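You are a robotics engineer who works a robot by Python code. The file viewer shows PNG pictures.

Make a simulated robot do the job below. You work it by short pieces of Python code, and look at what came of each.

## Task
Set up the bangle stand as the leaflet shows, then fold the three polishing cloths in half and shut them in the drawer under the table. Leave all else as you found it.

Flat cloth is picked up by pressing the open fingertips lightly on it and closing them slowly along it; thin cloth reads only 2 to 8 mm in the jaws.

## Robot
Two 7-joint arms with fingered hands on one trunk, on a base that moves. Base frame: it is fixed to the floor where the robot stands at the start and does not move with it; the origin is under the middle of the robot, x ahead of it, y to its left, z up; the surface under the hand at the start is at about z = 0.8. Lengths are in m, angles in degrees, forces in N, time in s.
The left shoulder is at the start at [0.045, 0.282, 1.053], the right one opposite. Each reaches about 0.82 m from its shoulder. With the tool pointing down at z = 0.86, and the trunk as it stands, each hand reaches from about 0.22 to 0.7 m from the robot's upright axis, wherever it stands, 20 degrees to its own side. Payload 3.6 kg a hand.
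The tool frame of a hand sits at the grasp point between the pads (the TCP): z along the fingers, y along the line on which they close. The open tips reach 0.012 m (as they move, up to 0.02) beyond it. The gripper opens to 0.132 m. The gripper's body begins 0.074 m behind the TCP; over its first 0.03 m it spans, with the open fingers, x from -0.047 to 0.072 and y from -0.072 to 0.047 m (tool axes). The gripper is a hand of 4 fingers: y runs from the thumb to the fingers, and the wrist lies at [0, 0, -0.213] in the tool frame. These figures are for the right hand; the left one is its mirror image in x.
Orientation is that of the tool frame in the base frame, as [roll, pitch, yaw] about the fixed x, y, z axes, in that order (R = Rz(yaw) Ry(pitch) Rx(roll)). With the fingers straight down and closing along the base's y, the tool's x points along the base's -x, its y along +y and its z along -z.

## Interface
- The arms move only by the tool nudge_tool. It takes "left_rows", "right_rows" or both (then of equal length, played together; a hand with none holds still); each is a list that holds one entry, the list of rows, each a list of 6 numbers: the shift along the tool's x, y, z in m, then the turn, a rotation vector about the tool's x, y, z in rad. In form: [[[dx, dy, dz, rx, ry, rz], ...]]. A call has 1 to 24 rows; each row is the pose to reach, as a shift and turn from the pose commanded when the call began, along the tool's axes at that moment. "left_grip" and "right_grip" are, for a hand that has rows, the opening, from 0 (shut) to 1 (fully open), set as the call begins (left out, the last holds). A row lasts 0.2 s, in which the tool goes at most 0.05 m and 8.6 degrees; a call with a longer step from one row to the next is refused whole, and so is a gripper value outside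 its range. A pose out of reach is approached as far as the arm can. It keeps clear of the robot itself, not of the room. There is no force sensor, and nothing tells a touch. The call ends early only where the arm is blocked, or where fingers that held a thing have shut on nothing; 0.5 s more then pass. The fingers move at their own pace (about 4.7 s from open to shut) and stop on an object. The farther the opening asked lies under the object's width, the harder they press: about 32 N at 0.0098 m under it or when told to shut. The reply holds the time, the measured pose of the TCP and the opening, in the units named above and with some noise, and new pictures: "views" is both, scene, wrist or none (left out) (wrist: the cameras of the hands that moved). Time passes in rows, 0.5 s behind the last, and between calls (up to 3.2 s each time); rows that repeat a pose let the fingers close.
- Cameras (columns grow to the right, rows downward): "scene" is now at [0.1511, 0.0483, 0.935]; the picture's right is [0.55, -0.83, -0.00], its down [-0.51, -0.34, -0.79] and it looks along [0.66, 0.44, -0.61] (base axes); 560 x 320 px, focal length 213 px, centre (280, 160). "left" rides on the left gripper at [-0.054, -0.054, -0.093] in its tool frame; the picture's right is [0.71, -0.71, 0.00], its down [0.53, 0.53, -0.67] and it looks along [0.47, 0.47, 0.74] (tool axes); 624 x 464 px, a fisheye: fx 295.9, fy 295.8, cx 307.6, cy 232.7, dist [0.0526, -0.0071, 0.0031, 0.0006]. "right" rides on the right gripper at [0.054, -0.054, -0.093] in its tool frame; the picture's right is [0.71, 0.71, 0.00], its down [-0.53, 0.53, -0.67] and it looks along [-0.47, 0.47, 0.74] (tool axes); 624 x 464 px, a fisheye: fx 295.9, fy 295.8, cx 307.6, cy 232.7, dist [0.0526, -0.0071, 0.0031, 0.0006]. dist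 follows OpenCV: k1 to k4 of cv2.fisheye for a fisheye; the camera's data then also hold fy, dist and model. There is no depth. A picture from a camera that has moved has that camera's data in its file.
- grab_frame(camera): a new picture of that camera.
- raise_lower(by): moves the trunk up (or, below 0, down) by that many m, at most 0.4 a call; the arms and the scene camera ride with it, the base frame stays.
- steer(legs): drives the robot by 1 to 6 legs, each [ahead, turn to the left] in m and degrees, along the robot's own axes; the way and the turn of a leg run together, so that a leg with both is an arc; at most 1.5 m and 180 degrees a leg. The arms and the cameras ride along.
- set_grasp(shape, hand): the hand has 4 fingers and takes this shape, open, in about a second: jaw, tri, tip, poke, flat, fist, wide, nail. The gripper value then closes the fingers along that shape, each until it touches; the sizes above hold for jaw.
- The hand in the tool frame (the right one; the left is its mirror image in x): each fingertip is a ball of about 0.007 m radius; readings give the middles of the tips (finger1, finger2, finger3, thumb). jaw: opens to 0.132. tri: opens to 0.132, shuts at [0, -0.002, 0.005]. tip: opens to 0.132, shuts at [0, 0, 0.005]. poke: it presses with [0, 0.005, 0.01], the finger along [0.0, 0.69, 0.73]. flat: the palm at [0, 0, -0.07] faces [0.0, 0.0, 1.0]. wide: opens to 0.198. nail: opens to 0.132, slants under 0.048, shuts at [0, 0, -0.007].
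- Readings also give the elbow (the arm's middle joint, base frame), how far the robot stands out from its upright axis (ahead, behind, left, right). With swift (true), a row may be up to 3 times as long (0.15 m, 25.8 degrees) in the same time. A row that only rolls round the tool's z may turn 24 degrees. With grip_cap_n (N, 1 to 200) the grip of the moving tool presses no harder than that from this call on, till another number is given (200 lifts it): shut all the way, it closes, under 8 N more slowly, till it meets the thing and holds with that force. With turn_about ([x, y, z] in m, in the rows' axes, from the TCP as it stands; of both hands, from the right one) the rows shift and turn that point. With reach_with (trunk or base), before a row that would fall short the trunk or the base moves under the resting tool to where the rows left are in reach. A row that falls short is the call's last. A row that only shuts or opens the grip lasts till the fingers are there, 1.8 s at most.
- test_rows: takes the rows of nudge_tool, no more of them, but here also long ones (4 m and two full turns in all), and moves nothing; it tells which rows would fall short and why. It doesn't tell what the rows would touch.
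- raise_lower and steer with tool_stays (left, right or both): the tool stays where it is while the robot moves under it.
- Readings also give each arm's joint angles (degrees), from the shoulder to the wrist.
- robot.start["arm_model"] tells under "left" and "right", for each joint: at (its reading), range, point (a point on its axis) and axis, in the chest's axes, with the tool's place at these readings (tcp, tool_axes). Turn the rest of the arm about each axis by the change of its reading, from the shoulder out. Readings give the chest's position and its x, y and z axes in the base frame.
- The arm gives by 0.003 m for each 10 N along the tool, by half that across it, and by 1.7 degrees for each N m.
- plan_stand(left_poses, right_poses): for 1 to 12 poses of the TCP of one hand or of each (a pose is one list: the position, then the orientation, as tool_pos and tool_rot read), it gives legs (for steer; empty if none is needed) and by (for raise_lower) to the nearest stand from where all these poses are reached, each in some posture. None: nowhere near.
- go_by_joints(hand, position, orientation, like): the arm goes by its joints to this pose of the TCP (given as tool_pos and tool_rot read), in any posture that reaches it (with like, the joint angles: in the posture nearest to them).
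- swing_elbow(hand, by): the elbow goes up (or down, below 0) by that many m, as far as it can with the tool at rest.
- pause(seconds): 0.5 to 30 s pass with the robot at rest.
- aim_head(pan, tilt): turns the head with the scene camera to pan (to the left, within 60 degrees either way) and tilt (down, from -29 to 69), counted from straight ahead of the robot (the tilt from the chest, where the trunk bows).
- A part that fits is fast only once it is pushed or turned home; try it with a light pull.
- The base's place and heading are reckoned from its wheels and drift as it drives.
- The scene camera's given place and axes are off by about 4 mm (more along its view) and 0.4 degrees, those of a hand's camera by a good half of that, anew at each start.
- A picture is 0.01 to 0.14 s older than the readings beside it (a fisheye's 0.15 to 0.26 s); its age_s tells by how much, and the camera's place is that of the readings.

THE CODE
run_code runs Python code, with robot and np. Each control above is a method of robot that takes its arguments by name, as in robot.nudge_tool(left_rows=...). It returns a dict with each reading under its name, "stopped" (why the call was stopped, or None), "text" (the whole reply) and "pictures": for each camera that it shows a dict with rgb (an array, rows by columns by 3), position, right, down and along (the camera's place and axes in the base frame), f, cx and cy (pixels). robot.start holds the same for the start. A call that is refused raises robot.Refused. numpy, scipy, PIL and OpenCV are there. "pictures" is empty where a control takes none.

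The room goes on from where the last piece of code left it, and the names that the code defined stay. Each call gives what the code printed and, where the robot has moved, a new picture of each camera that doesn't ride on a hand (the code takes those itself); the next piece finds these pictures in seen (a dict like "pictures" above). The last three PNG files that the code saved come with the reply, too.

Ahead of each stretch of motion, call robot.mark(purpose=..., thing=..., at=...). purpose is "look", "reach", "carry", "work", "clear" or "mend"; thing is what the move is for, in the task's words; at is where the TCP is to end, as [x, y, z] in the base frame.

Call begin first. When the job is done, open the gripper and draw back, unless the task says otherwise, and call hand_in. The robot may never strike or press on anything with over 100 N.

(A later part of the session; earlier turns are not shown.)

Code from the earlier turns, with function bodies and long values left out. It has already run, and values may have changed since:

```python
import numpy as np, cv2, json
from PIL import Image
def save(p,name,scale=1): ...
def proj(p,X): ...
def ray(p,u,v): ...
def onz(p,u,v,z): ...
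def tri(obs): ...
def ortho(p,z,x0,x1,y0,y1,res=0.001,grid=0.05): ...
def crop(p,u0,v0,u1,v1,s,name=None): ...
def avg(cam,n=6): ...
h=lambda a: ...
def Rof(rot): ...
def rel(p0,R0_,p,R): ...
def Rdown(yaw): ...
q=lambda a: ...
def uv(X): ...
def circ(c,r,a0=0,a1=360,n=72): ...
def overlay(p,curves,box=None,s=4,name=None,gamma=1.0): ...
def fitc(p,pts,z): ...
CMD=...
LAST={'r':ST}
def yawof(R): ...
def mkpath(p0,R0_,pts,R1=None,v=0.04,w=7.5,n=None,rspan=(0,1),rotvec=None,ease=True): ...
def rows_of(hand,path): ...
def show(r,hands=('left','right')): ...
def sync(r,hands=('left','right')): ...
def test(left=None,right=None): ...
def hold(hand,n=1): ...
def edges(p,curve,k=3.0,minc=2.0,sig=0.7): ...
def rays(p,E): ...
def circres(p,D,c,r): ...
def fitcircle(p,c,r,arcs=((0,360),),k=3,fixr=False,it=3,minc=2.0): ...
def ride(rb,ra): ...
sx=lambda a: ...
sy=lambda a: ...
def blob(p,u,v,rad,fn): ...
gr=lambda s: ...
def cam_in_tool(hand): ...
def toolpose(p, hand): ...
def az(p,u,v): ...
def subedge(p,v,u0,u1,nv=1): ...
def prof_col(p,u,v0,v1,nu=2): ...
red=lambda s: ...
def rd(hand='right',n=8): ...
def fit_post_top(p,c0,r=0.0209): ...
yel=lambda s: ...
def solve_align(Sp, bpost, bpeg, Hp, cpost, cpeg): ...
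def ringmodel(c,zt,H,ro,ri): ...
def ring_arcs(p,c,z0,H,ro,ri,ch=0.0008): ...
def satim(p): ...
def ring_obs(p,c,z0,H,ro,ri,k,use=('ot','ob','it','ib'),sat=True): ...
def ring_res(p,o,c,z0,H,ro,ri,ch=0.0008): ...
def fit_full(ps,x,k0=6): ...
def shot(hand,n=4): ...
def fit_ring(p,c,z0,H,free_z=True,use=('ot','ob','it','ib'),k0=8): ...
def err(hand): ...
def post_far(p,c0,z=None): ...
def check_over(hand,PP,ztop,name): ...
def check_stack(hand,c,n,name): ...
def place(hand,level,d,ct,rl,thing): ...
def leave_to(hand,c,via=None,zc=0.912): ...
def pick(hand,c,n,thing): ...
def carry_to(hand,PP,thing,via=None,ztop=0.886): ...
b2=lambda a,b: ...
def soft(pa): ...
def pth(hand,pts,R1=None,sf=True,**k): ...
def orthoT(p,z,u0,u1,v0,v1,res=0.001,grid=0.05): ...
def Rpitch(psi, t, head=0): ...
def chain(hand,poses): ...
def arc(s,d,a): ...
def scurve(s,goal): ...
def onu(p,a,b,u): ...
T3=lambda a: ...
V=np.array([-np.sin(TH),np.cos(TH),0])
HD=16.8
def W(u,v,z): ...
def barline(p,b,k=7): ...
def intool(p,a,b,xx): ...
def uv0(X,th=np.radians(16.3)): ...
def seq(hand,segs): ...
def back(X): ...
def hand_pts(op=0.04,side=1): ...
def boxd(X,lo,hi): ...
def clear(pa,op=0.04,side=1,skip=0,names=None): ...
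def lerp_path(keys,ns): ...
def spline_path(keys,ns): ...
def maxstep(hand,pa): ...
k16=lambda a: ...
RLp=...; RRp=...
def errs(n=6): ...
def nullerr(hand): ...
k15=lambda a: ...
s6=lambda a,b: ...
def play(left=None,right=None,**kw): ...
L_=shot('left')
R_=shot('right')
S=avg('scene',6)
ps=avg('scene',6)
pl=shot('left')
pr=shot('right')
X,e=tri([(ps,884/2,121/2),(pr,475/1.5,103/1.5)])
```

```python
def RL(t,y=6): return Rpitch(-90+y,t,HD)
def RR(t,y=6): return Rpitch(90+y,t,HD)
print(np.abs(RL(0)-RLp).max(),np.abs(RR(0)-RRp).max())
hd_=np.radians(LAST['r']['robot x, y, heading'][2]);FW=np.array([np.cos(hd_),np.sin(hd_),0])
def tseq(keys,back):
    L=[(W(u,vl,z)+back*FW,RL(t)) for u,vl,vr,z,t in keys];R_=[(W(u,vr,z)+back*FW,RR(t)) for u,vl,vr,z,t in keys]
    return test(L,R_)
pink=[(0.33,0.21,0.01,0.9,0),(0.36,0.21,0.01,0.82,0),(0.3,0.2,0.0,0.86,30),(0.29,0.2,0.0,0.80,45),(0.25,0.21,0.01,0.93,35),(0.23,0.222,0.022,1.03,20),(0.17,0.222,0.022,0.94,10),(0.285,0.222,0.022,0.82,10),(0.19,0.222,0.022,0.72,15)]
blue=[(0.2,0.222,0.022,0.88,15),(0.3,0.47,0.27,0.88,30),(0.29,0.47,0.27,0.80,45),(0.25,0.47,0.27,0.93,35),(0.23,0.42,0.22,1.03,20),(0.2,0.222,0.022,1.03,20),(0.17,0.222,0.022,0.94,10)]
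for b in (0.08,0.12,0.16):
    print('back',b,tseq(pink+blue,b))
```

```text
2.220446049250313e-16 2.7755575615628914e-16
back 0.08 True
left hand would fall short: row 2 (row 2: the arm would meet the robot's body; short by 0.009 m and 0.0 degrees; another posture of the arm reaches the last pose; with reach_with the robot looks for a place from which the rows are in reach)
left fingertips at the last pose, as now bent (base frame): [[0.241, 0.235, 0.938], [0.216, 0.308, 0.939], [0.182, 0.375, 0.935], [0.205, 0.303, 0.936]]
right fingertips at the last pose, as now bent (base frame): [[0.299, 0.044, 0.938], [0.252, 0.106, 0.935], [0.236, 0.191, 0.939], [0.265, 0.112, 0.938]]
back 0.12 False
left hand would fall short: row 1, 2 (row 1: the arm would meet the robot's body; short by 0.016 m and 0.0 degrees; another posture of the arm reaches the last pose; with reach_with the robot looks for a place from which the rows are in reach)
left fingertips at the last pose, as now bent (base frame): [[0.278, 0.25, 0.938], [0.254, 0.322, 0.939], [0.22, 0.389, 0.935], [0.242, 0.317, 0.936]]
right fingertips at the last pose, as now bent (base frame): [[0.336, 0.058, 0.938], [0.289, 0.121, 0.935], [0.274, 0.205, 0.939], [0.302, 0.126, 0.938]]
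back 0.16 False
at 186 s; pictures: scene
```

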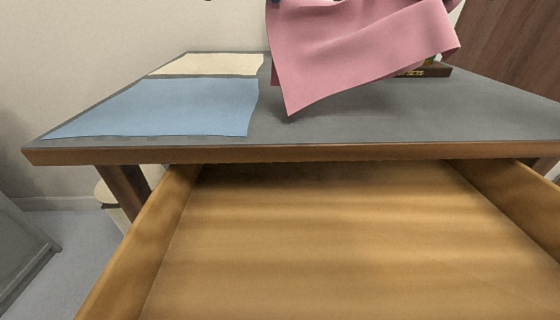

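```python
robot.mark(purpose='mend',thing='pink polishing cloth',at=[float(a) for a in W(0.395,0.21,0.83)])
rb=LAST['r'];ra=robot.steer(legs=[[-0.08,0]]);print(ra['stopped'],ra['robot x, y, heading']);ride(rb,ra);LAST['r']=ra
print(uv(CMD['left'][0]).round(3),uv(CMD['right'][0]).round(3),uv(ra['robot x, y, heading'][:2]).round(3))
L=spline_path([CMD['left'],(W(0.325,0.208,0.915),RL(3)),(W(0.355,0.208,0.87),RL(8)),(W(0.392,0.208,0.835),RL(12))],[3,3,4])
R_=spline_path([CMD['right'],(W(0.312,0.015,0.90),RR(0)),(W(0.312,0.018,0.86),RR(0)),(W(0.33,0.02,0.828),RR(0))],[3,3,4])
print(test(L,R_),maxstep('left',L),maxstep('right',R_))
ps=avg('scene',6);save(ps,'s.png',2)
```

```text
None [-0.2255, 0.1459, 21.1]
[0.307 0.205 0.95 ] [0.319 0.005 0.945] [-0.174  0.205]
True (np.float64(0.0194), np.float64(1.9)) (np.float64(0.0163), np.float64(0.0))
at 189 s; pictures: scene, s.png
```

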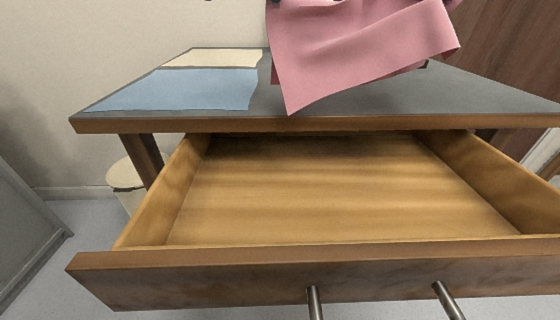

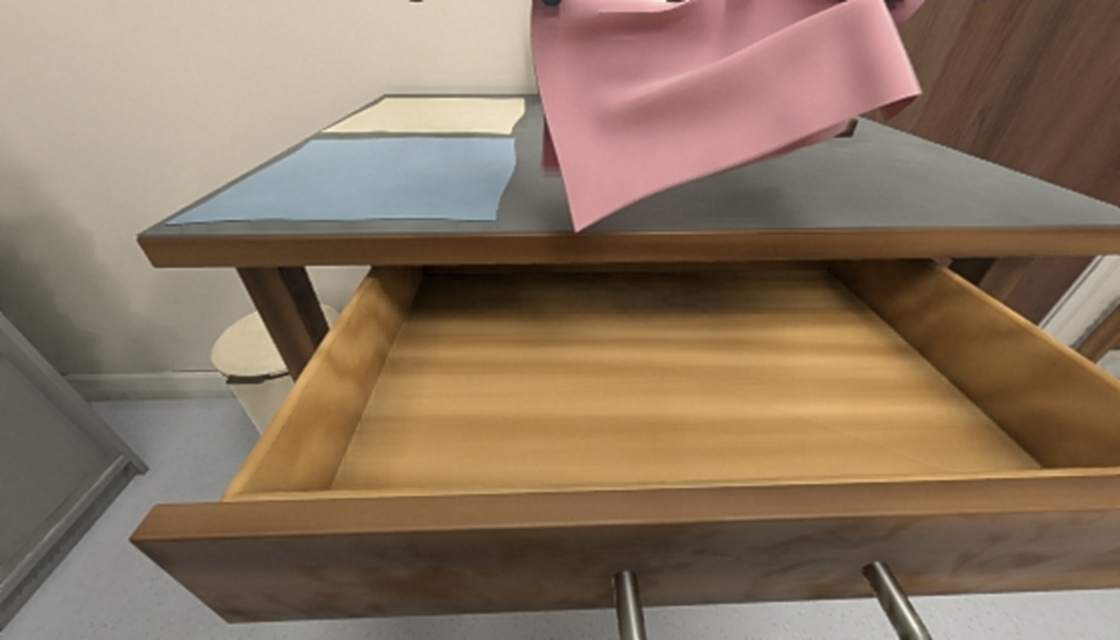

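```python
r=play(L,R_,quiet=True);print(r['stopped'],uv(r['left_tool_pos']).round(3),uv(r['right_tool_pos']).round(3),r['left_grip_width'],r['right_grip_width'])
ps=avg('scene',6);crop(ps,200,20,480,180,4,'s.png')
pl=shot('left');pr=shot('right');save(pl,'l.png',1.5);save(pr,'r.png',1.5)
```

```text
None [0.393 0.208 0.835] [0.33  0.02  0.829] 0.0094 0.0125
at 192 s; pictures: scene, s.png, l.png, r.png
```

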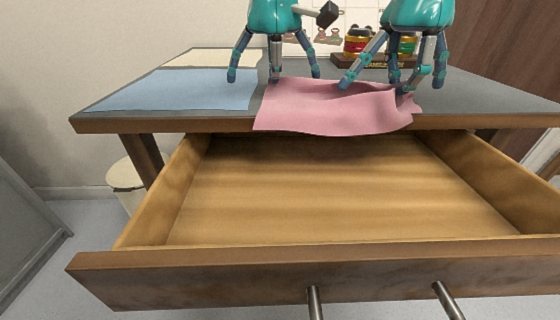

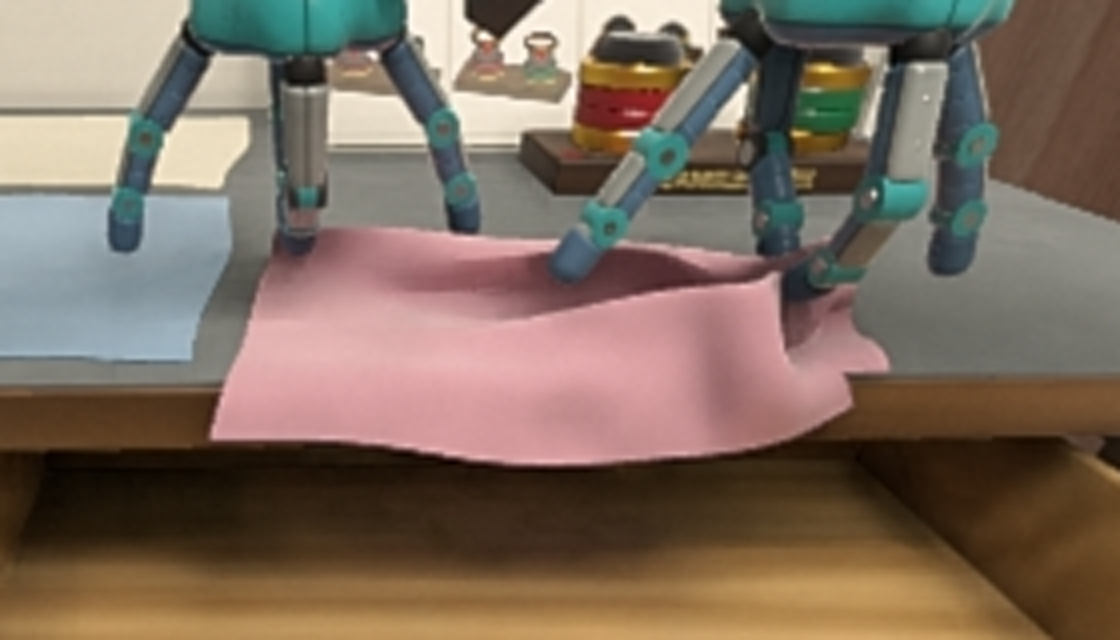

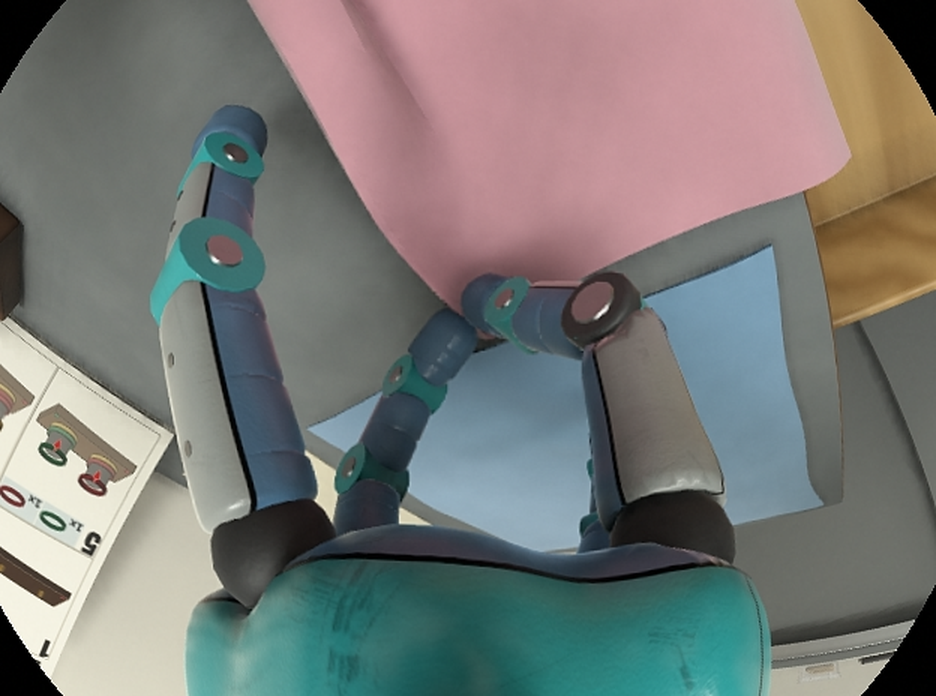

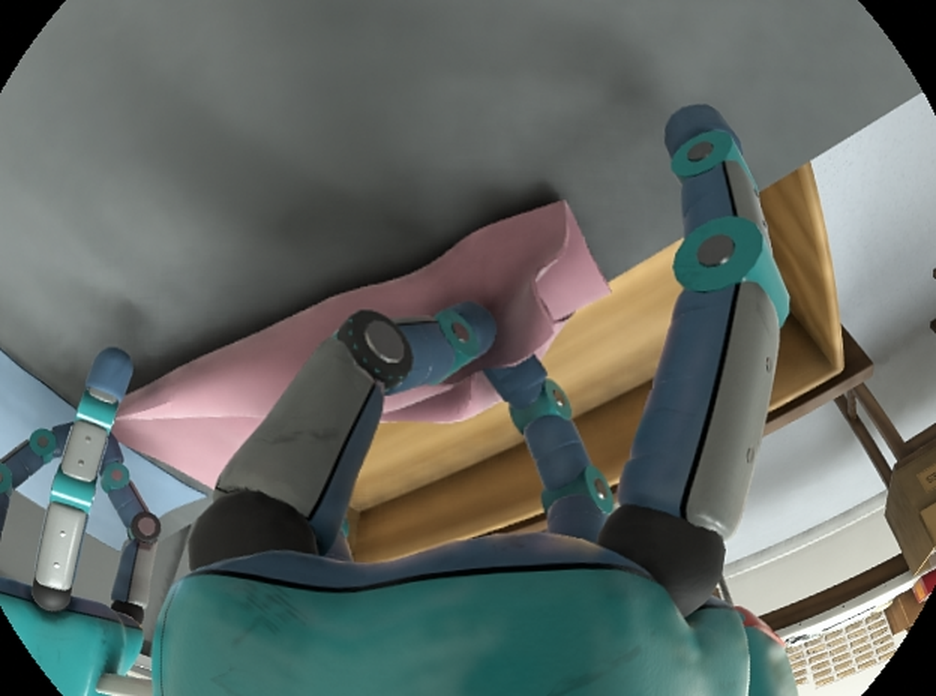

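```python
robot.mark(purpose='mend',thing='pink polishing cloth',at=[float(a) for a in W(0.40,0.208,0.875)])
L=hold('left',2)+pth('left',[W(0.40,0.208,0.875)],RL(15),n=5)
R_=pth('right',[W(0.345,0.02,0.832),W(0.36,0.018,0.875)],RR(5),n=7)
print(len(L),len(R_),test(L,R_))
r=play(L,R_,lg=0.045,rg=0.045,quiet=True);print(r['stopped'],r['left_grip_width'],r['right_grip_width'],r['right_fingertips'])
ps=avg('scene',6);crop(ps,200,20,480,180,4,'s.png')
pl=shot('left');pr=shot('right');save(pl,'l.png',1.5);save(pr,'r.png',1.5)
```

```text
7 7 True
None 0.0456 0.0441 [[0.0917, 0.001, -0.0061], [0.0004, 0.029, 0.0053], [-0.0898, 0.0001, -0.004], [-0.0002, -0.0292, 0.0047]]
at 194 s; pictures: scene, s.png, l.png, r.png
```

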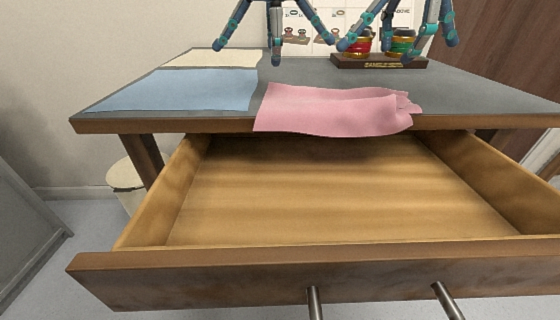

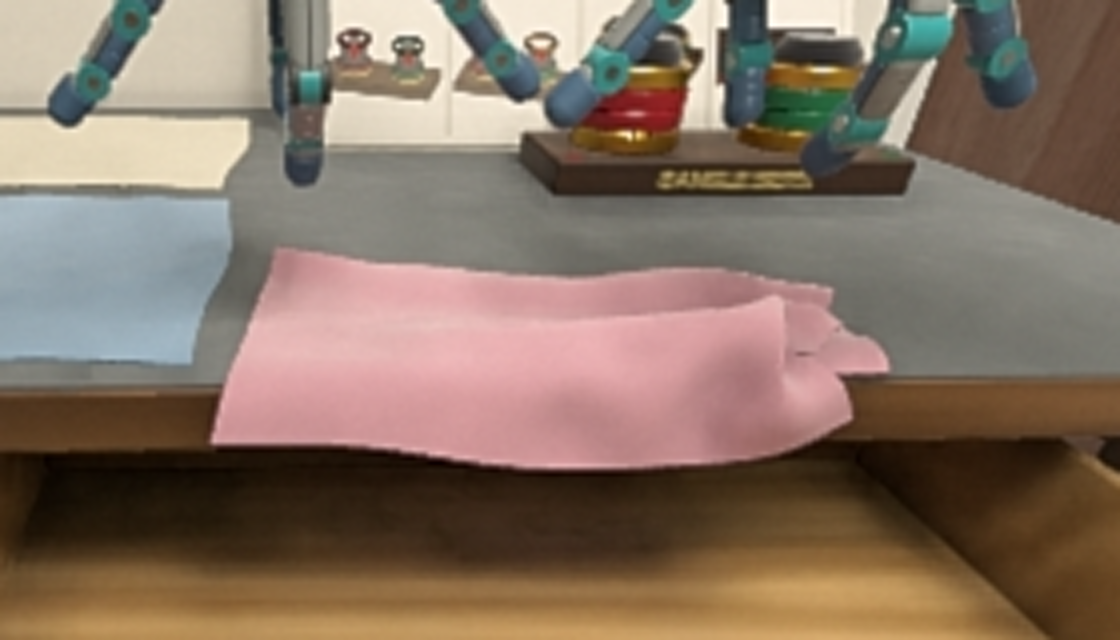

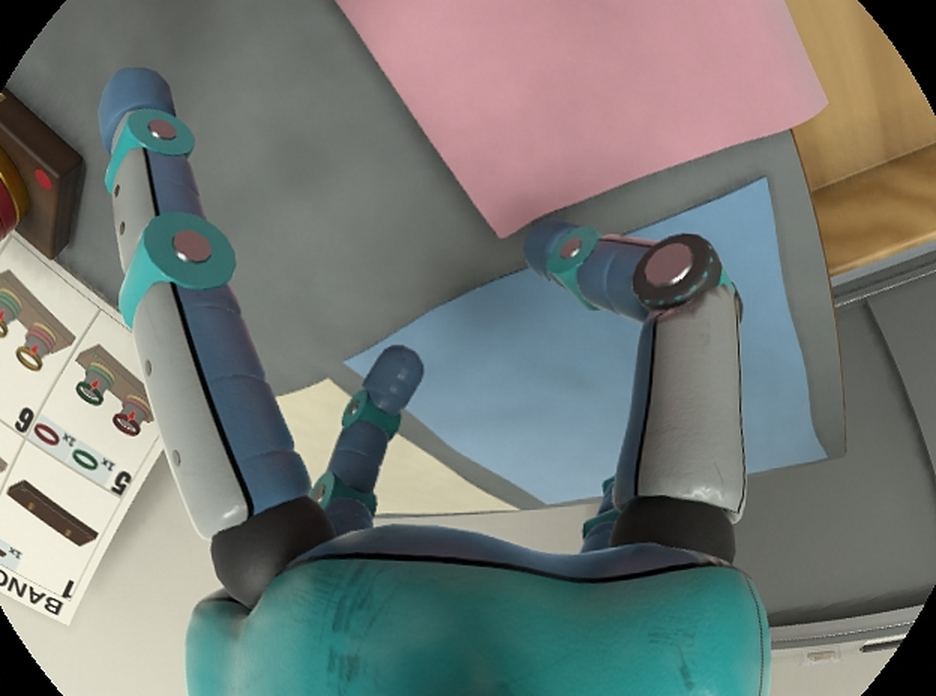

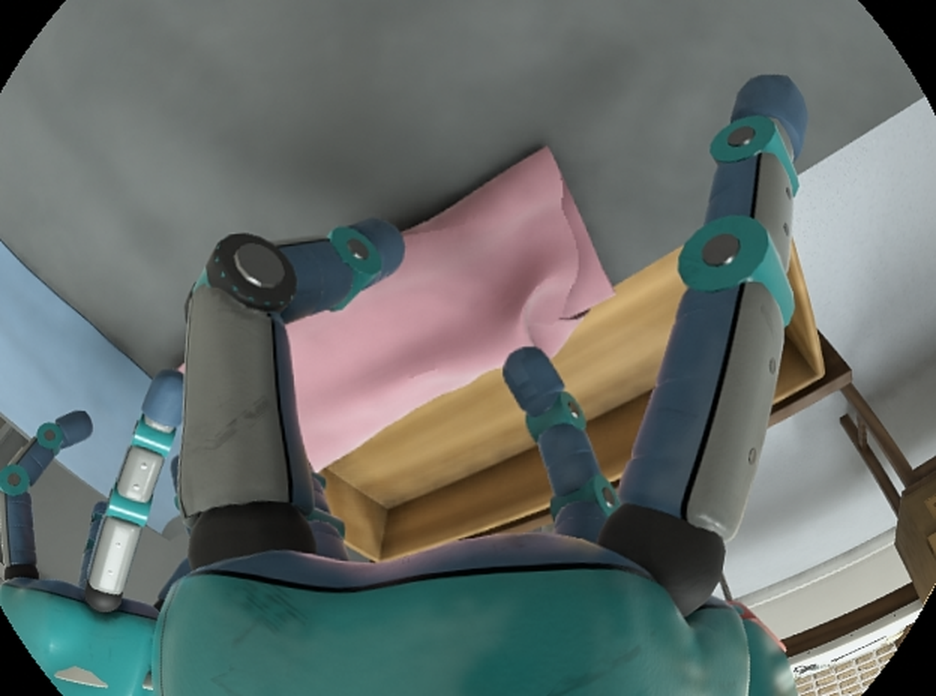

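```python
sp=lambda a,b:(200+(a+0.5)/4-0.5,20+(b+0.5)/4-0.5)
hp=lambda a,b:((a+0.5)/1.5-0.5,(b+0.5)/1.5-0.5)
X,e=tri([(ps,*sp(211,442)),(pl,*hp(829,103))]);print('near left',uv(X).round(4),e)
X,e=tri([(ps,*sp(226,390)),(pl,*hp(792,129))]);print('left edge at table edge',uv(X).round(4),e)
X,e=tri([(ps,*sp(276,249)),(pl,*hp(500,239))]);print('fold left',uv(X).round(4),e)
X,e=tri([(ps,*sp(889,373)),(pr,*hp(614,296))]);print('far right corner',uv(X).round(4),e)
X,e=tri([(ps,*sp(833,289)),(pr,*hp(547,147))]);print('fold right',uv(X).round(4),e)
for u in (0.27,0.28,0.29):
    print(u,[uv(onu(ps,*sp(*q),u)).round(3).tolist() for q in [(852,420),(800,445),(700,466),(550,468),(400,447),(280,442)]])
print('table edge scene',[uv(onz(ps,*sp(*q),0.806)).round(4).tolist() for q in [(20,393),(200,390),(900,378),(1100,375)]])
print('table edge left',[uv(onz(pl,*hp(*q),0.805)).round(4).tolist() for q in [(795,135),(815,230),(835,350)]])
print('table edge right',[uv(onz(pr,*hp(*q),0.798)).round(4).tolist() for q in [(620,284),(680,246),(830,160),(930,100)]])
crop(ps,370,75,440,145,12,'s.png');crop(pr,300,80,440,280,5,'r.png');crop(pl,460,0,624,160,5,'l.png');
```

```text
near left [0.2745 0.2408 0.7896] [[1.7, 0.9], [1.4, 4.9]]
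left edge at table edge [0.2947 0.2368 0.8014] [[1.0, 0.5], [0.9, 3.0]]
fold left [0.4066 0.2183 0.821 ] [[1.1, 0.7], [1.4, 4.1]]
far right corner [ 0.2958 -0.0152  0.8055] [[-0.8, 0.0], [1.4, 0.1]]
fold right [ 0.3698 -0.028   0.8133] [[-1.3, -0.1], [3.7, -0.2]]
0.27 [[0.27, 0.01, 0.799], [0.27, 0.025, 0.789], [0.27, 0.061, 0.781], [0.27, 0.117, 0.781], [0.27, 0.174, 0.79], [0.27, 0.218, 0.793]]
0.28 [[0.28, 0.002, 0.794], [0.28, 0.019, 0.783], [0.28, 0.055, 0.775], [0.28, 0.114, 0.775], [0.28, 0.173, 0.785], [0.28, 0.218, 0.788]]
0.29 [[0.29, -0.005, 0.789], [0.29, 0.012, 0.778], [0.29, 0.05, 0.769], [0.29, 0.11, 0.769], [0.29, 0.171, 0.779], [0.29, 0.218, 0.782]]
table edge scene [[0.2862, 0.3127, 0.806], [0.2869, 0.2471, 0.806], [0.2901, -0.0171, 0.806], [0.2906, -0.095, 0.806]]
table edge left [[0.2951, 0.2356, 0.805], [0.2968, 0.279, 0.805], [0.2959, 0.3612, 0.805]]
table edge right [[0.2954, -0.0192, 0.798], [0.2964, -0.0518, 0.798], [0.294, -0.136, 0.798], [0.2928, -0.2058, 0.798]]
at 194 s; pictures: s.png, r.png, l.png
```

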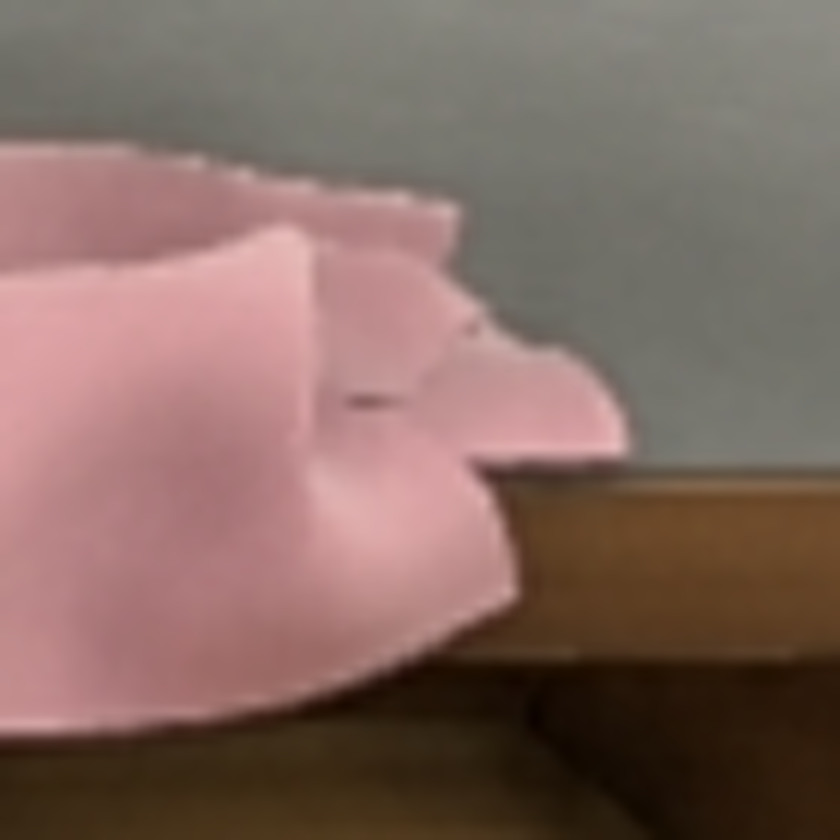

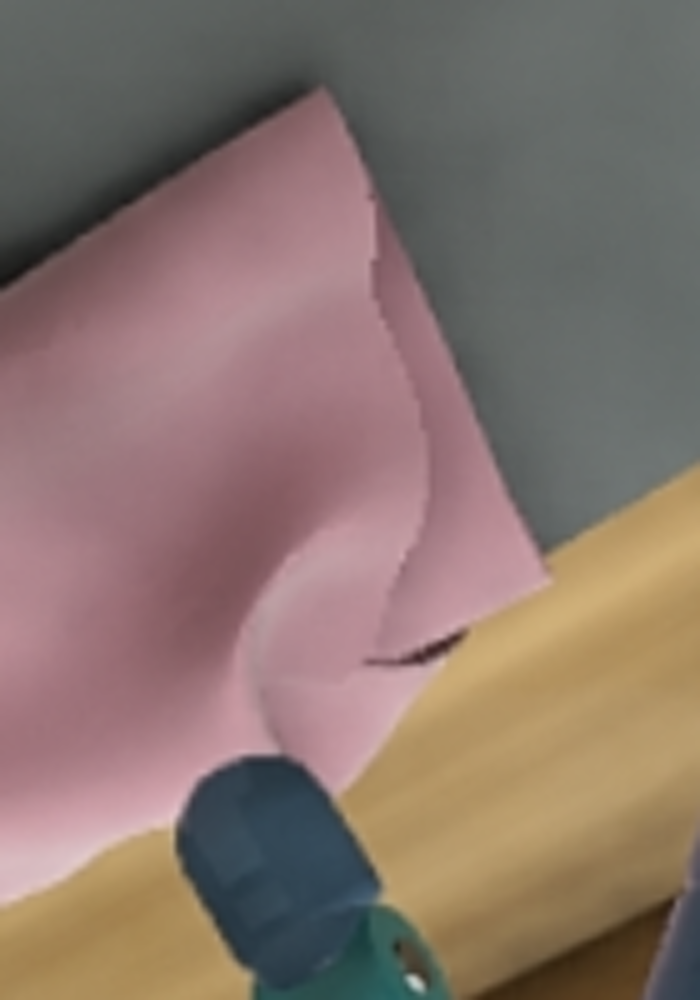

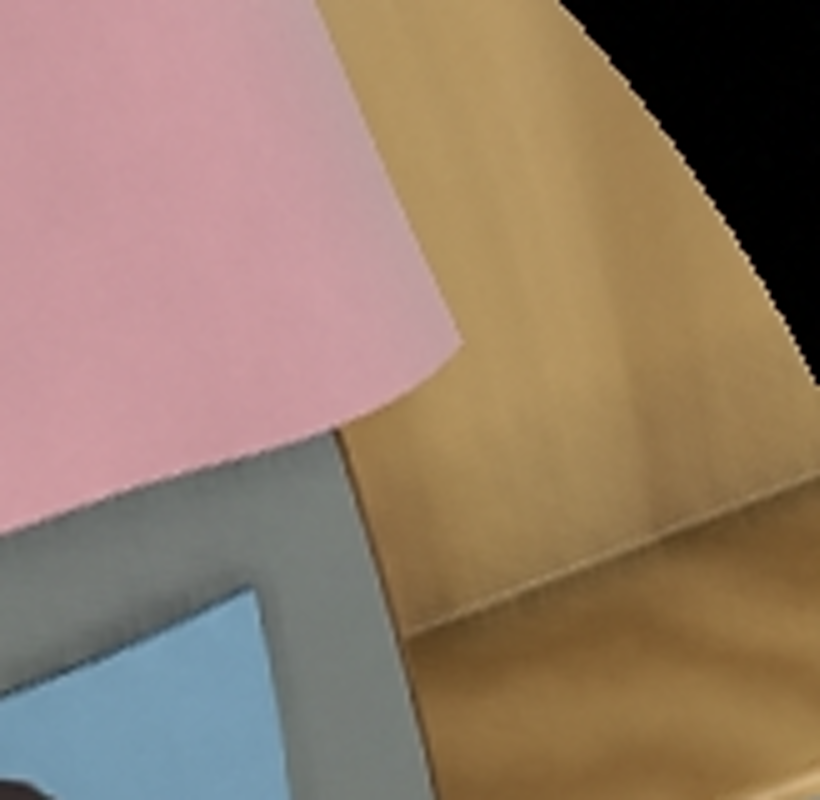

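```python
TP=75
RLe=RL(TP,12);RRe=RR(TP,-4)
def tcpM(u,v,z,R): return W(u,v,z)-0.005*R[:,2]
L=pth('left',[W(0.32,0.215,0.885),W(0.26,0.222,0.85),tcpM(0.25,0.222,0.808,RLe)],RLe,n=12)
R_=pth('right',[W(0.31,0.018,0.885),W(0.26,0.018,0.85),tcpM(0.25,0.018,0.801,RRe)],RRe,n=12)
print(maxstep('left',L),maxstep('right',R_))
print(test(L+[(tcpM(0.284,0.222,0.802,RLe),RLe)],R_+[(tcpM(0.284,0.018,0.795,RRe),RRe)]))
print(clear(L,0.045,-1));print(clear(R_,0.045,1))
for hd,R in(('left',RLe),('right',RRe)):
    print(hd,[uv(R@np.array(a)).round(3).tolist() for a in [(0.09,0,-0.005),(-0.09,0,-0.005),(0,0.03,0.005),(0,-0.03,0.005)]])
# later poses
def seq(keys): return test([(W(u,vl,z),RL(t,12)) for u,vl,vr,z,t in keys],[(W(u,vr,z),RR(t,-4)) for u,vl,vr,z,t in keys])
print(seq([(0.28,0.222,0.018,0.80,75),(0.26,0.222,0.018,0.9,55),(0.23,0.222,0.018,1.02,25),(0.17,0.222,0.018,0.94,15),(0.285,0.222,0.018,0.82,15),(0.19,0.222,0.018,0.72,15),(0.2,0.222,0.018,0.88,15),(0.33,0.47,0.27,0.85,40),(0.25,0.47,0.27,0.81,75),(0.28,0.47,0.27,0.80,75),(0.26,0.47,0.27,0.9,55),(0.23,0.42,0.22,1.03,25),(0.2,0.222,0.022,1.03,20)]))
```

```text
(np.float64(0.0234), np.float64(7.2)) (np.float64(0.0196), np.float64(8.4))
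right hand would fall short: row 6, 7, 8, 9, 10, 11, 12 (row 6: joint 4 at its end (1 is at the shoulder); short by 0.003 m and 1.0 degrees; another posture of the arm reaches the last pose; with reach_with the robot looks for a place from which the rows are in reach)
left fingertips at the last pose, as now bent (base frame): [[0.227, 0.203, 0.825], [0.213, 0.303, 0.83], [0.166, 0.377, 0.787], [0.203, 0.287, 0.775]]
right fingertips at the last pose, as now bent (base frame): [[0.282, 0.008, 0.793], [0.26, 0.099, 0.768], [0.235, 0.183, 0.804], [0.275, 0.099, 0.824]]
False
{'bar': (np.float64(0.072), 11), 'front': (np.float64(0.011), 11), 'table': (np.float64(0.039), 7), 'sideL': (np.float64(0.034), 11), 'sideR': (np.float64(0.225), 11)}
{'bar': (np.float64(0.089), 11), 'front': (np.float64(0.029), 11), 'table': (np.float64(0.037), 11), 'sideL': (np.float64(0.23), 11), 'sideR': (np.float64(0.033), 11)}
left [[-0.01, 0.088, -0.017], [0.0, -0.088, 0.019], [0.012, 0.006, 0.027], [-0.003, -0.006, -0.03]]
right [[-0.006, -0.09, -0.005], [-0.003, 0.09, 0.007], [-0.003, 0.002, -0.03], [0.013, -0.002, 0.028]]
left hand would fall short: row 11, 12, 13 (row 11: joint 4 at its end (1 is at the shoulder); short by 0.03 m and 6.0 degrees; another posture of the arm reaches the last pose; with reach_with the robot looks for a place from which the rows are in reach)
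right hand would fall short: row 2, 3, 4, 5, 6, 7, 8 (row 2: joint 4 at its end (1 is at the shoulder); short by 0.067 m and 13.0 degrees; another posture of the arm reaches the last pose; with reach_with the robot looks for a place from which the rows are in reach)
left fingertips at the last pose, as now bent (base frame): [[0.17, 0.185, 1.046], [0.153, 0.285, 1.035], [0.081, 0.352, 1.03], [0.105, 0.258, 1.016]]
right fingertips at the last pose, as now bent (base frame): [[0.204, -0.011, 1.035], [0.161, 0.074, 1.016], [0.165, 0.167, 1.037], [0.214, 0.086, 1.036]]
False
at 194 s; pictures: scene
```

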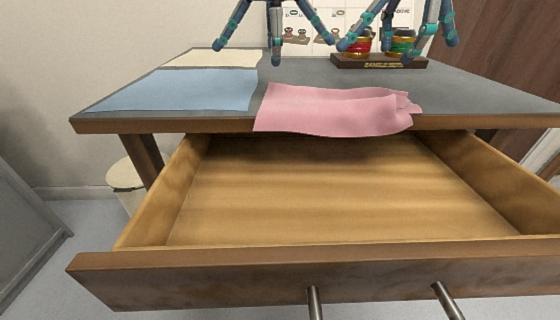

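```python
def seq(keys,b=0,dz=0): return test([(W(u,vl,z-dz)+b*FW,RL(t,12)) for u,vl,vr,z,t in keys],[(W(u,vr,z-dz)+b*FW,RR(t,-4)) for u,vl,vr,z,t in keys])
K=[(0.26,0.222,0.018,0.86,50),(0.25,0.222,0.018,0.81,75),(0.28,0.222,0.018,0.80,75),(0.26,0.222,0.018,0.9,55),(0.23,0.222,0.018,1.02,25),(0.17,0.222,0.018,0.94,15),(0.285,0.222,0.018,0.82,15),(0.19,0.222,0.018,0.72,15),(0.2,0.222,0.018,0.88,15),(0.33,0.47,0.27,0.85,40),(0.25,0.47,0.27,0.81,75),(0.28,0.47,0.27,0.80,75),(0.26,0.47,0.27,0.9,55),(0.23,0.42,0.22,1.03,25),(0.2,0.222,0.022,1.03,20)]
for b in (0.06,0.08,0.1,0.12): print('=== back',b,seq(K,b))
```

```text
=== back 0.06 True
=== back 0.08 True
=== back 0.1 True
=== back 0.12 True
at 194 s; pictures: scene
```

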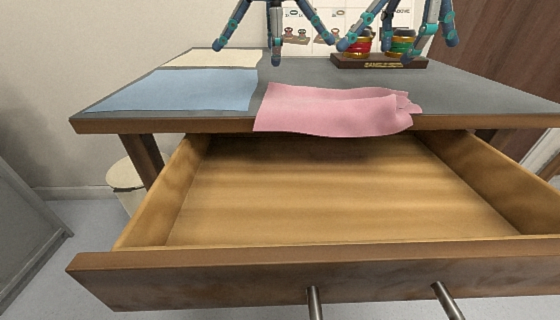

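```python
robot.mark(purpose='reach',thing='pink polishing cloth',at=[float(a) for a in W(0.28,0.222,0.803)])
rb=LAST['r'];ra=robot.steer(legs=[[-0.09,0]]);print(ra['stopped'],ra['robot x, y, heading']);ride(rb,ra);LAST['r']=ra
print(uv(CMD['left'][0]).round(3),uv(CMD['right'][0]).round(3),uv(ra['robot x, y, heading'][:2]).round(3))
L=pth('left',[W(0.265,0.215,0.865),tcpM(0.25,0.222,0.812,RLe)],RLe,n=12)
R_=pth('right',[W(0.252,0.014,0.86),tcpM(0.25,0.018,0.805,RRe)],RRe,n=12)
print(maxstep('left',L),maxstep('right',R_));print(clear(L,0.045,-1));print(clear(R_,0.045,1))
if test(L,R_):
    r=play(L,R_,quiet=True);print(r['stopped'],err('left'),err('right'))
ps=avg('scene',6);crop(ps,180,0,460,160,4,'s.png')
pl=shot('left');pr=shot('right');save(pl,'l.png',1.5);save(pr,'r.png',1.5)
```

```text
None [-0.3094, 0.1141, 21.0]
[0.307 0.201 0.875] [0.268 0.011 0.875] [-0.263  0.199]
(np.float64(0.0124), np.float64(7.2)) (np.float64(0.0092), np.float64(8.4))
{'bar': (np.float64(0.075), 11), 'front': (np.float64(0.013), 11), 'table': (np.float64(0.041), 10), 'sideL': (np.float64(0.036), 11), 'sideR': (np.float64(0.225), 11)}
{'bar': (np.float64(0.092), 11), 'front': (np.float64(0.033), 11), 'table': (np.float64(0.04), 11), 'sideL': (np.float64(0.231), 11), 'sideR': (np.float64(0.036), 11)}
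None [0.0018 0.0006 0.0001] [ 0.0013 -0.0006 -0.0001]
at 198 s; pictures: scene, s.png, l.png, r.png
```

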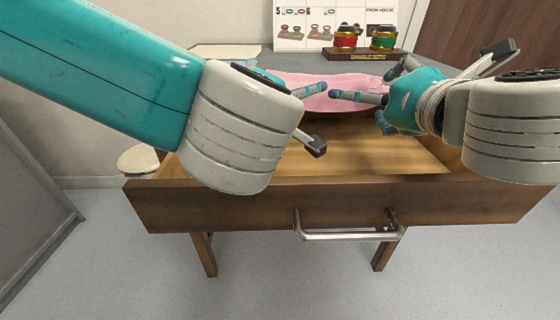

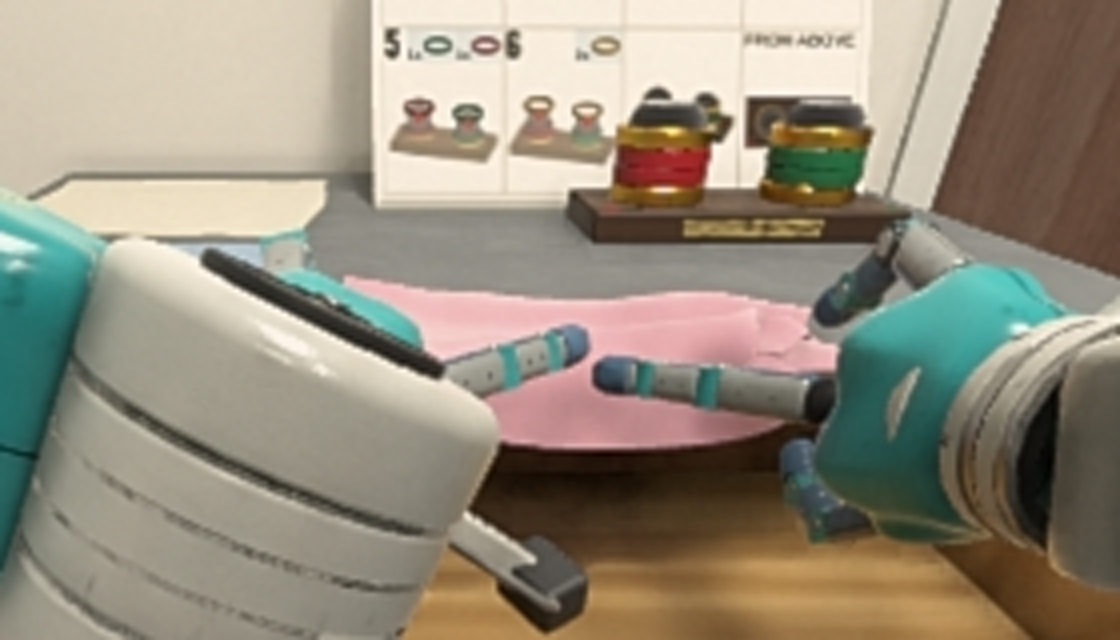

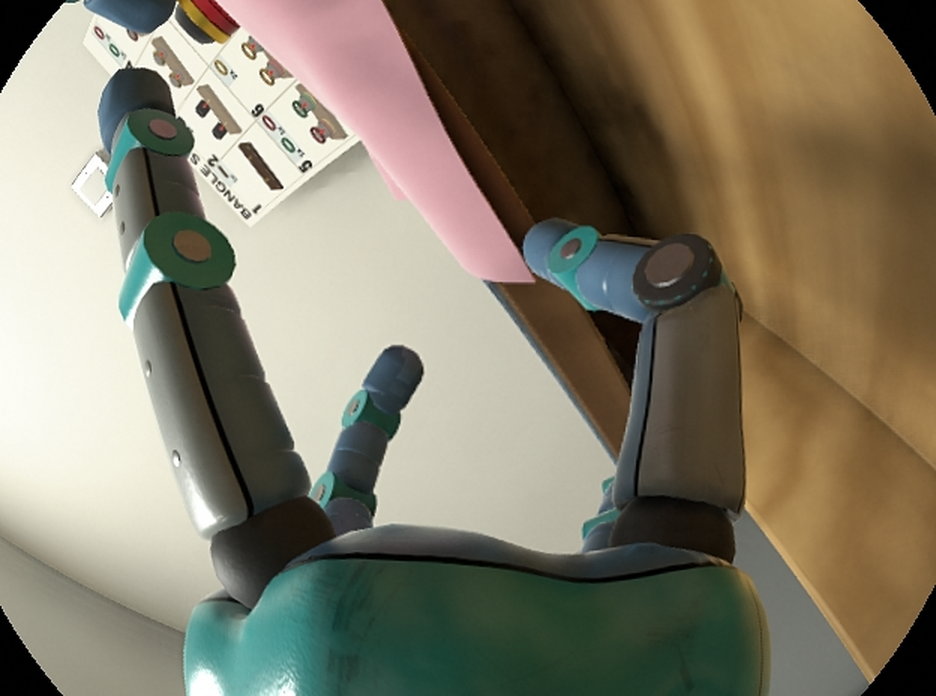

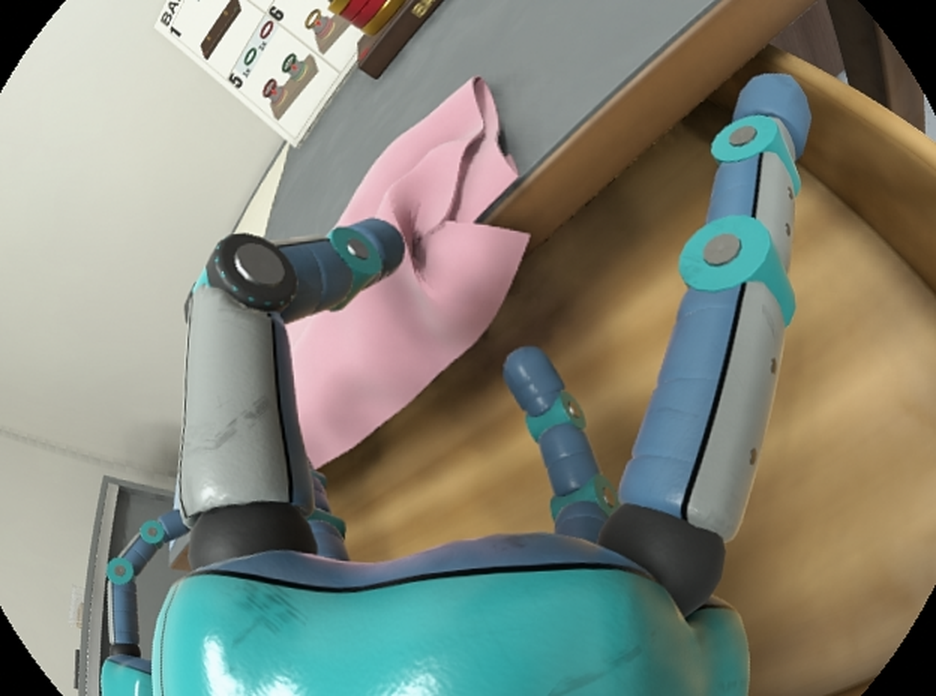

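```python
def onv(p,a,b,v):
    d=ray(p,a,b);return p['position']+d*(v-p['position']@V)/(d@V)
print('L cross',uv(onu(pl,*hp(485,280),0.296)).round(4),'edge pts',[uv(onu(pl,*hp(*q),0.296)).round(4).tolist() for q in [(560,372),(612,450)]], 'lower edge',[uv(onu(pl,*hp(*q),0.296)).round(4).tolist() for q in [(450,85),(500,170)]])
for u in (0.27,0.275,0.28): print(u,'L corner',uv(onu(pl,*hp(535,283),u)).round(4),'R corner',uv(onu(pr,*hp(529,234),u)).round(4))
print('R cross',uv(onu(pr,*hp(478,222),0.296)).round(4),'edge',[uv(onu(pr,*hp(*q),0.296)).round(4).tolist() for q in [(600,105),(700,15)]],'lower',[uv(onu(pr,*hp(*q),0.296)).round(4).tolist() for q in [(540,243),(690,100)]])
for u in (0.27,0.275,0.28): print(u,[uv(onu(pr,*hp(*q),u)).round(4).tolist() for q in [(508,290),(485,332),(420,385),(320,467)]])
def tips(M,R,op): return [M+s*(op/2+0.007)*R[:,1] for s in (-1,1)]+[M]
ML=W(0.284,0.222,0.802);MR=W(0.284,0.018,0.795)
overlay(pl,[np.array([W(0.296,v,0.805) for v in np.arange(0.1,0.4,0.01)])]+tips(ML,RLe,0.045),(220,50,460,300),4,'l.png')
overlay(pr,[np.array([W(0.296,v,0.798) for v in np.arange(-0.1,0.2,0.01)])]+tips(MR,RRe,0.045),(180,30,420,300),4,'r.png');
```

```text
L cross [0.296  0.2391 0.8039] edge pts [[0.296, 0.3015, 0.8004], [0.296, 0.3782, 0.8003]] lower edge [[0.296, 0.1727, 0.7751], [0.296, 0.2066, 0.7768]]
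0.27 L corner [0.27   0.2365 0.7903] R corner [ 0.27   -0.0073  0.7939]
0.275 L corner [0.275  0.2398 0.7899] R corner [ 0.275  -0.0057  0.7897]
0.28 L corner [0.28   0.243  0.7896] R corner [ 0.28   -0.0041  0.7855]
R cross [0.296  0.0084 0.7922] edge [[0.296, -0.0496, 0.7921], [0.296, -0.0945, 0.7923]] lower [[0.296, 0.0013, 0.7649], [0.296, -0.0757, 0.7686]]
0.27 [[0.27, 0.0127, 0.7822], [0.27, 0.0323, 0.7739], [0.27, 0.07, 0.7749], [0.27, 0.1549, 0.7768]]
0.275 [[0.275, 0.0153, 0.7774], [0.275, 0.0359, 0.7687], [0.275, 0.0754, 0.7698], [0.275, 0.1646, 0.7718]]
0.28 [[0.28, 0.0179, 0.7726], [0.28, 0.0395, 0.7635], [0.28, 0.0808, 0.7646], [0.28, 0.1742, 0.7667]]
at 198 s; pictures: l.png, r.png
```

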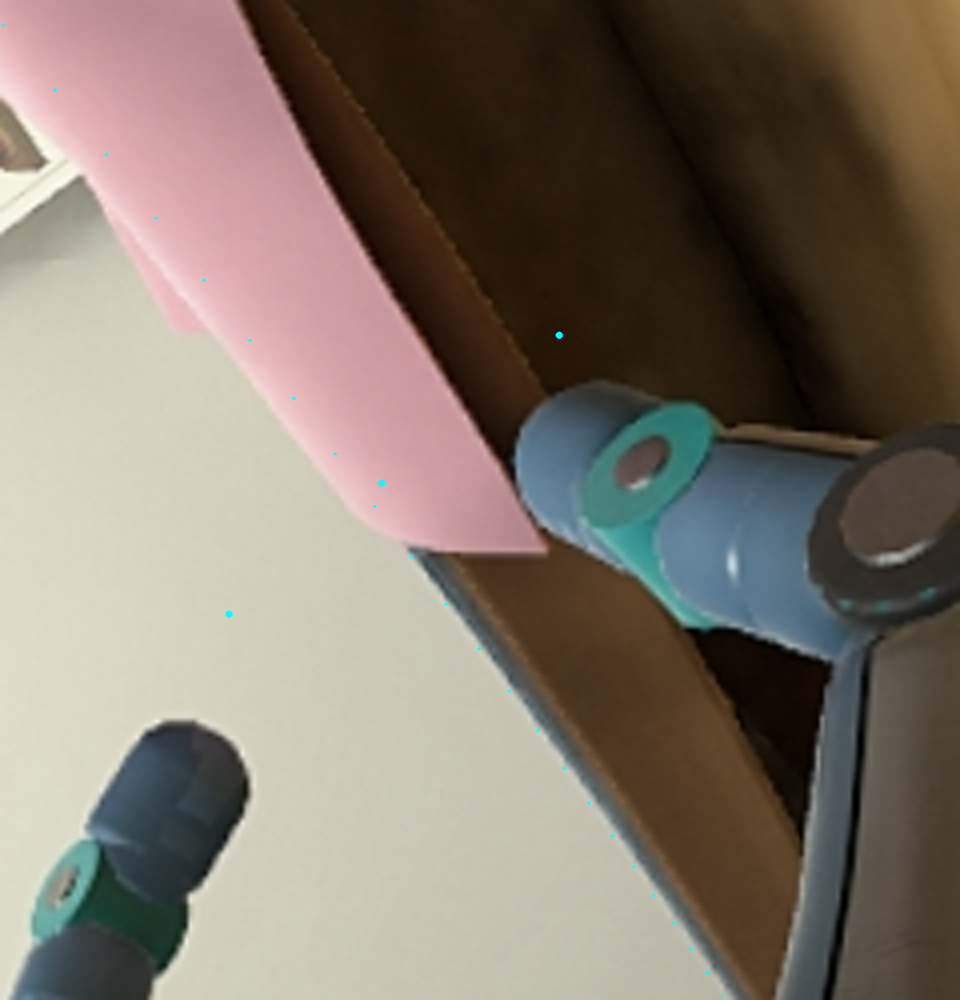

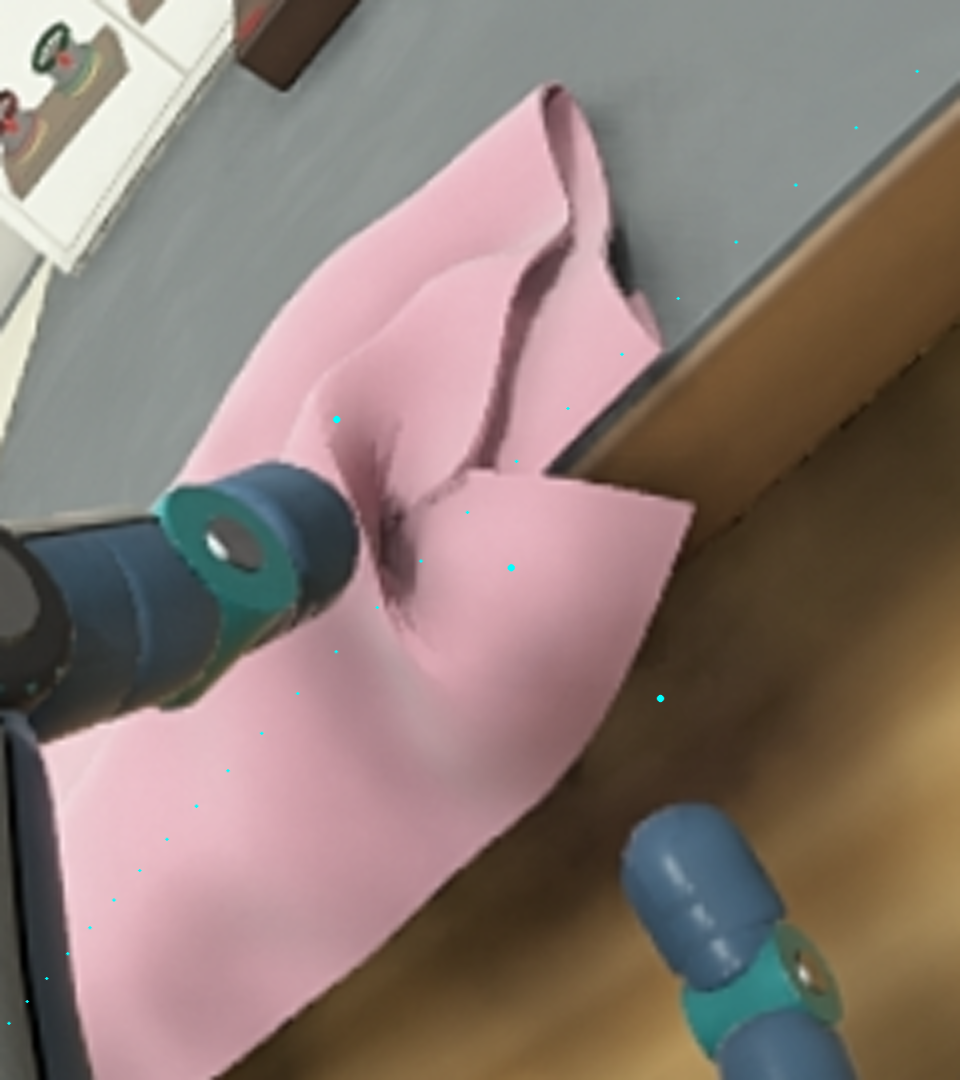

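```python
L=pth('left',[tcpM(0.262,0.222,0.801,RLe),tcpM(0.282,0.222,0.802,RLe)],n=5)
R_=pth('right',[tcpM(0.258,0.014,0.792,RRe),tcpM(0.280,0.014,0.793,RRe)],n=5)
r=play(L,R_,quiet=True);print(r['stopped'],err('left'),err('right'))
pl0=shot('left',2);pr0=shot('right',2)
r=play(hold('left',1),hold('right',1),lg=0,rg=0,quiet=True,grip_cap_n=12);print(r['stopped'],r['left_grip_width'],r['right_grip_width'],r['left_fingertips'],r['right_fingertips'])
pl=shot('left');pr=shot('right')
Image.fromarray(np.hstack([crop(pl0,200,50,460,330,2),crop(pl,200,50,460,330,2)])).save('l.png')
Image.fromarray(np.hstack([crop(pr0,170,50,430,330,2),crop(pr,170,50,430,330,2)])).save('r.png')
```

```text
None [0.0021 0.0012 0.0003] [ 0.0016 -0.0004 -0.0003]
None 0.0 0.0 [[-0.0881, 0.0001, -0.0017], [0.0001, 0.0038, 0.0089], [0.0885, 0.0, -0.0031], [-0.0003, -0.0067, 0.0082]] [[0.0869, 0.0002, -0.0023], [-0.0001, 0.0058, 0.0075], [-0.0873, -0.0011, -0.0023], [-0.0001, -0.004, 0.0048]]
at 202 s; pictures: scene, l.png, r.png
```

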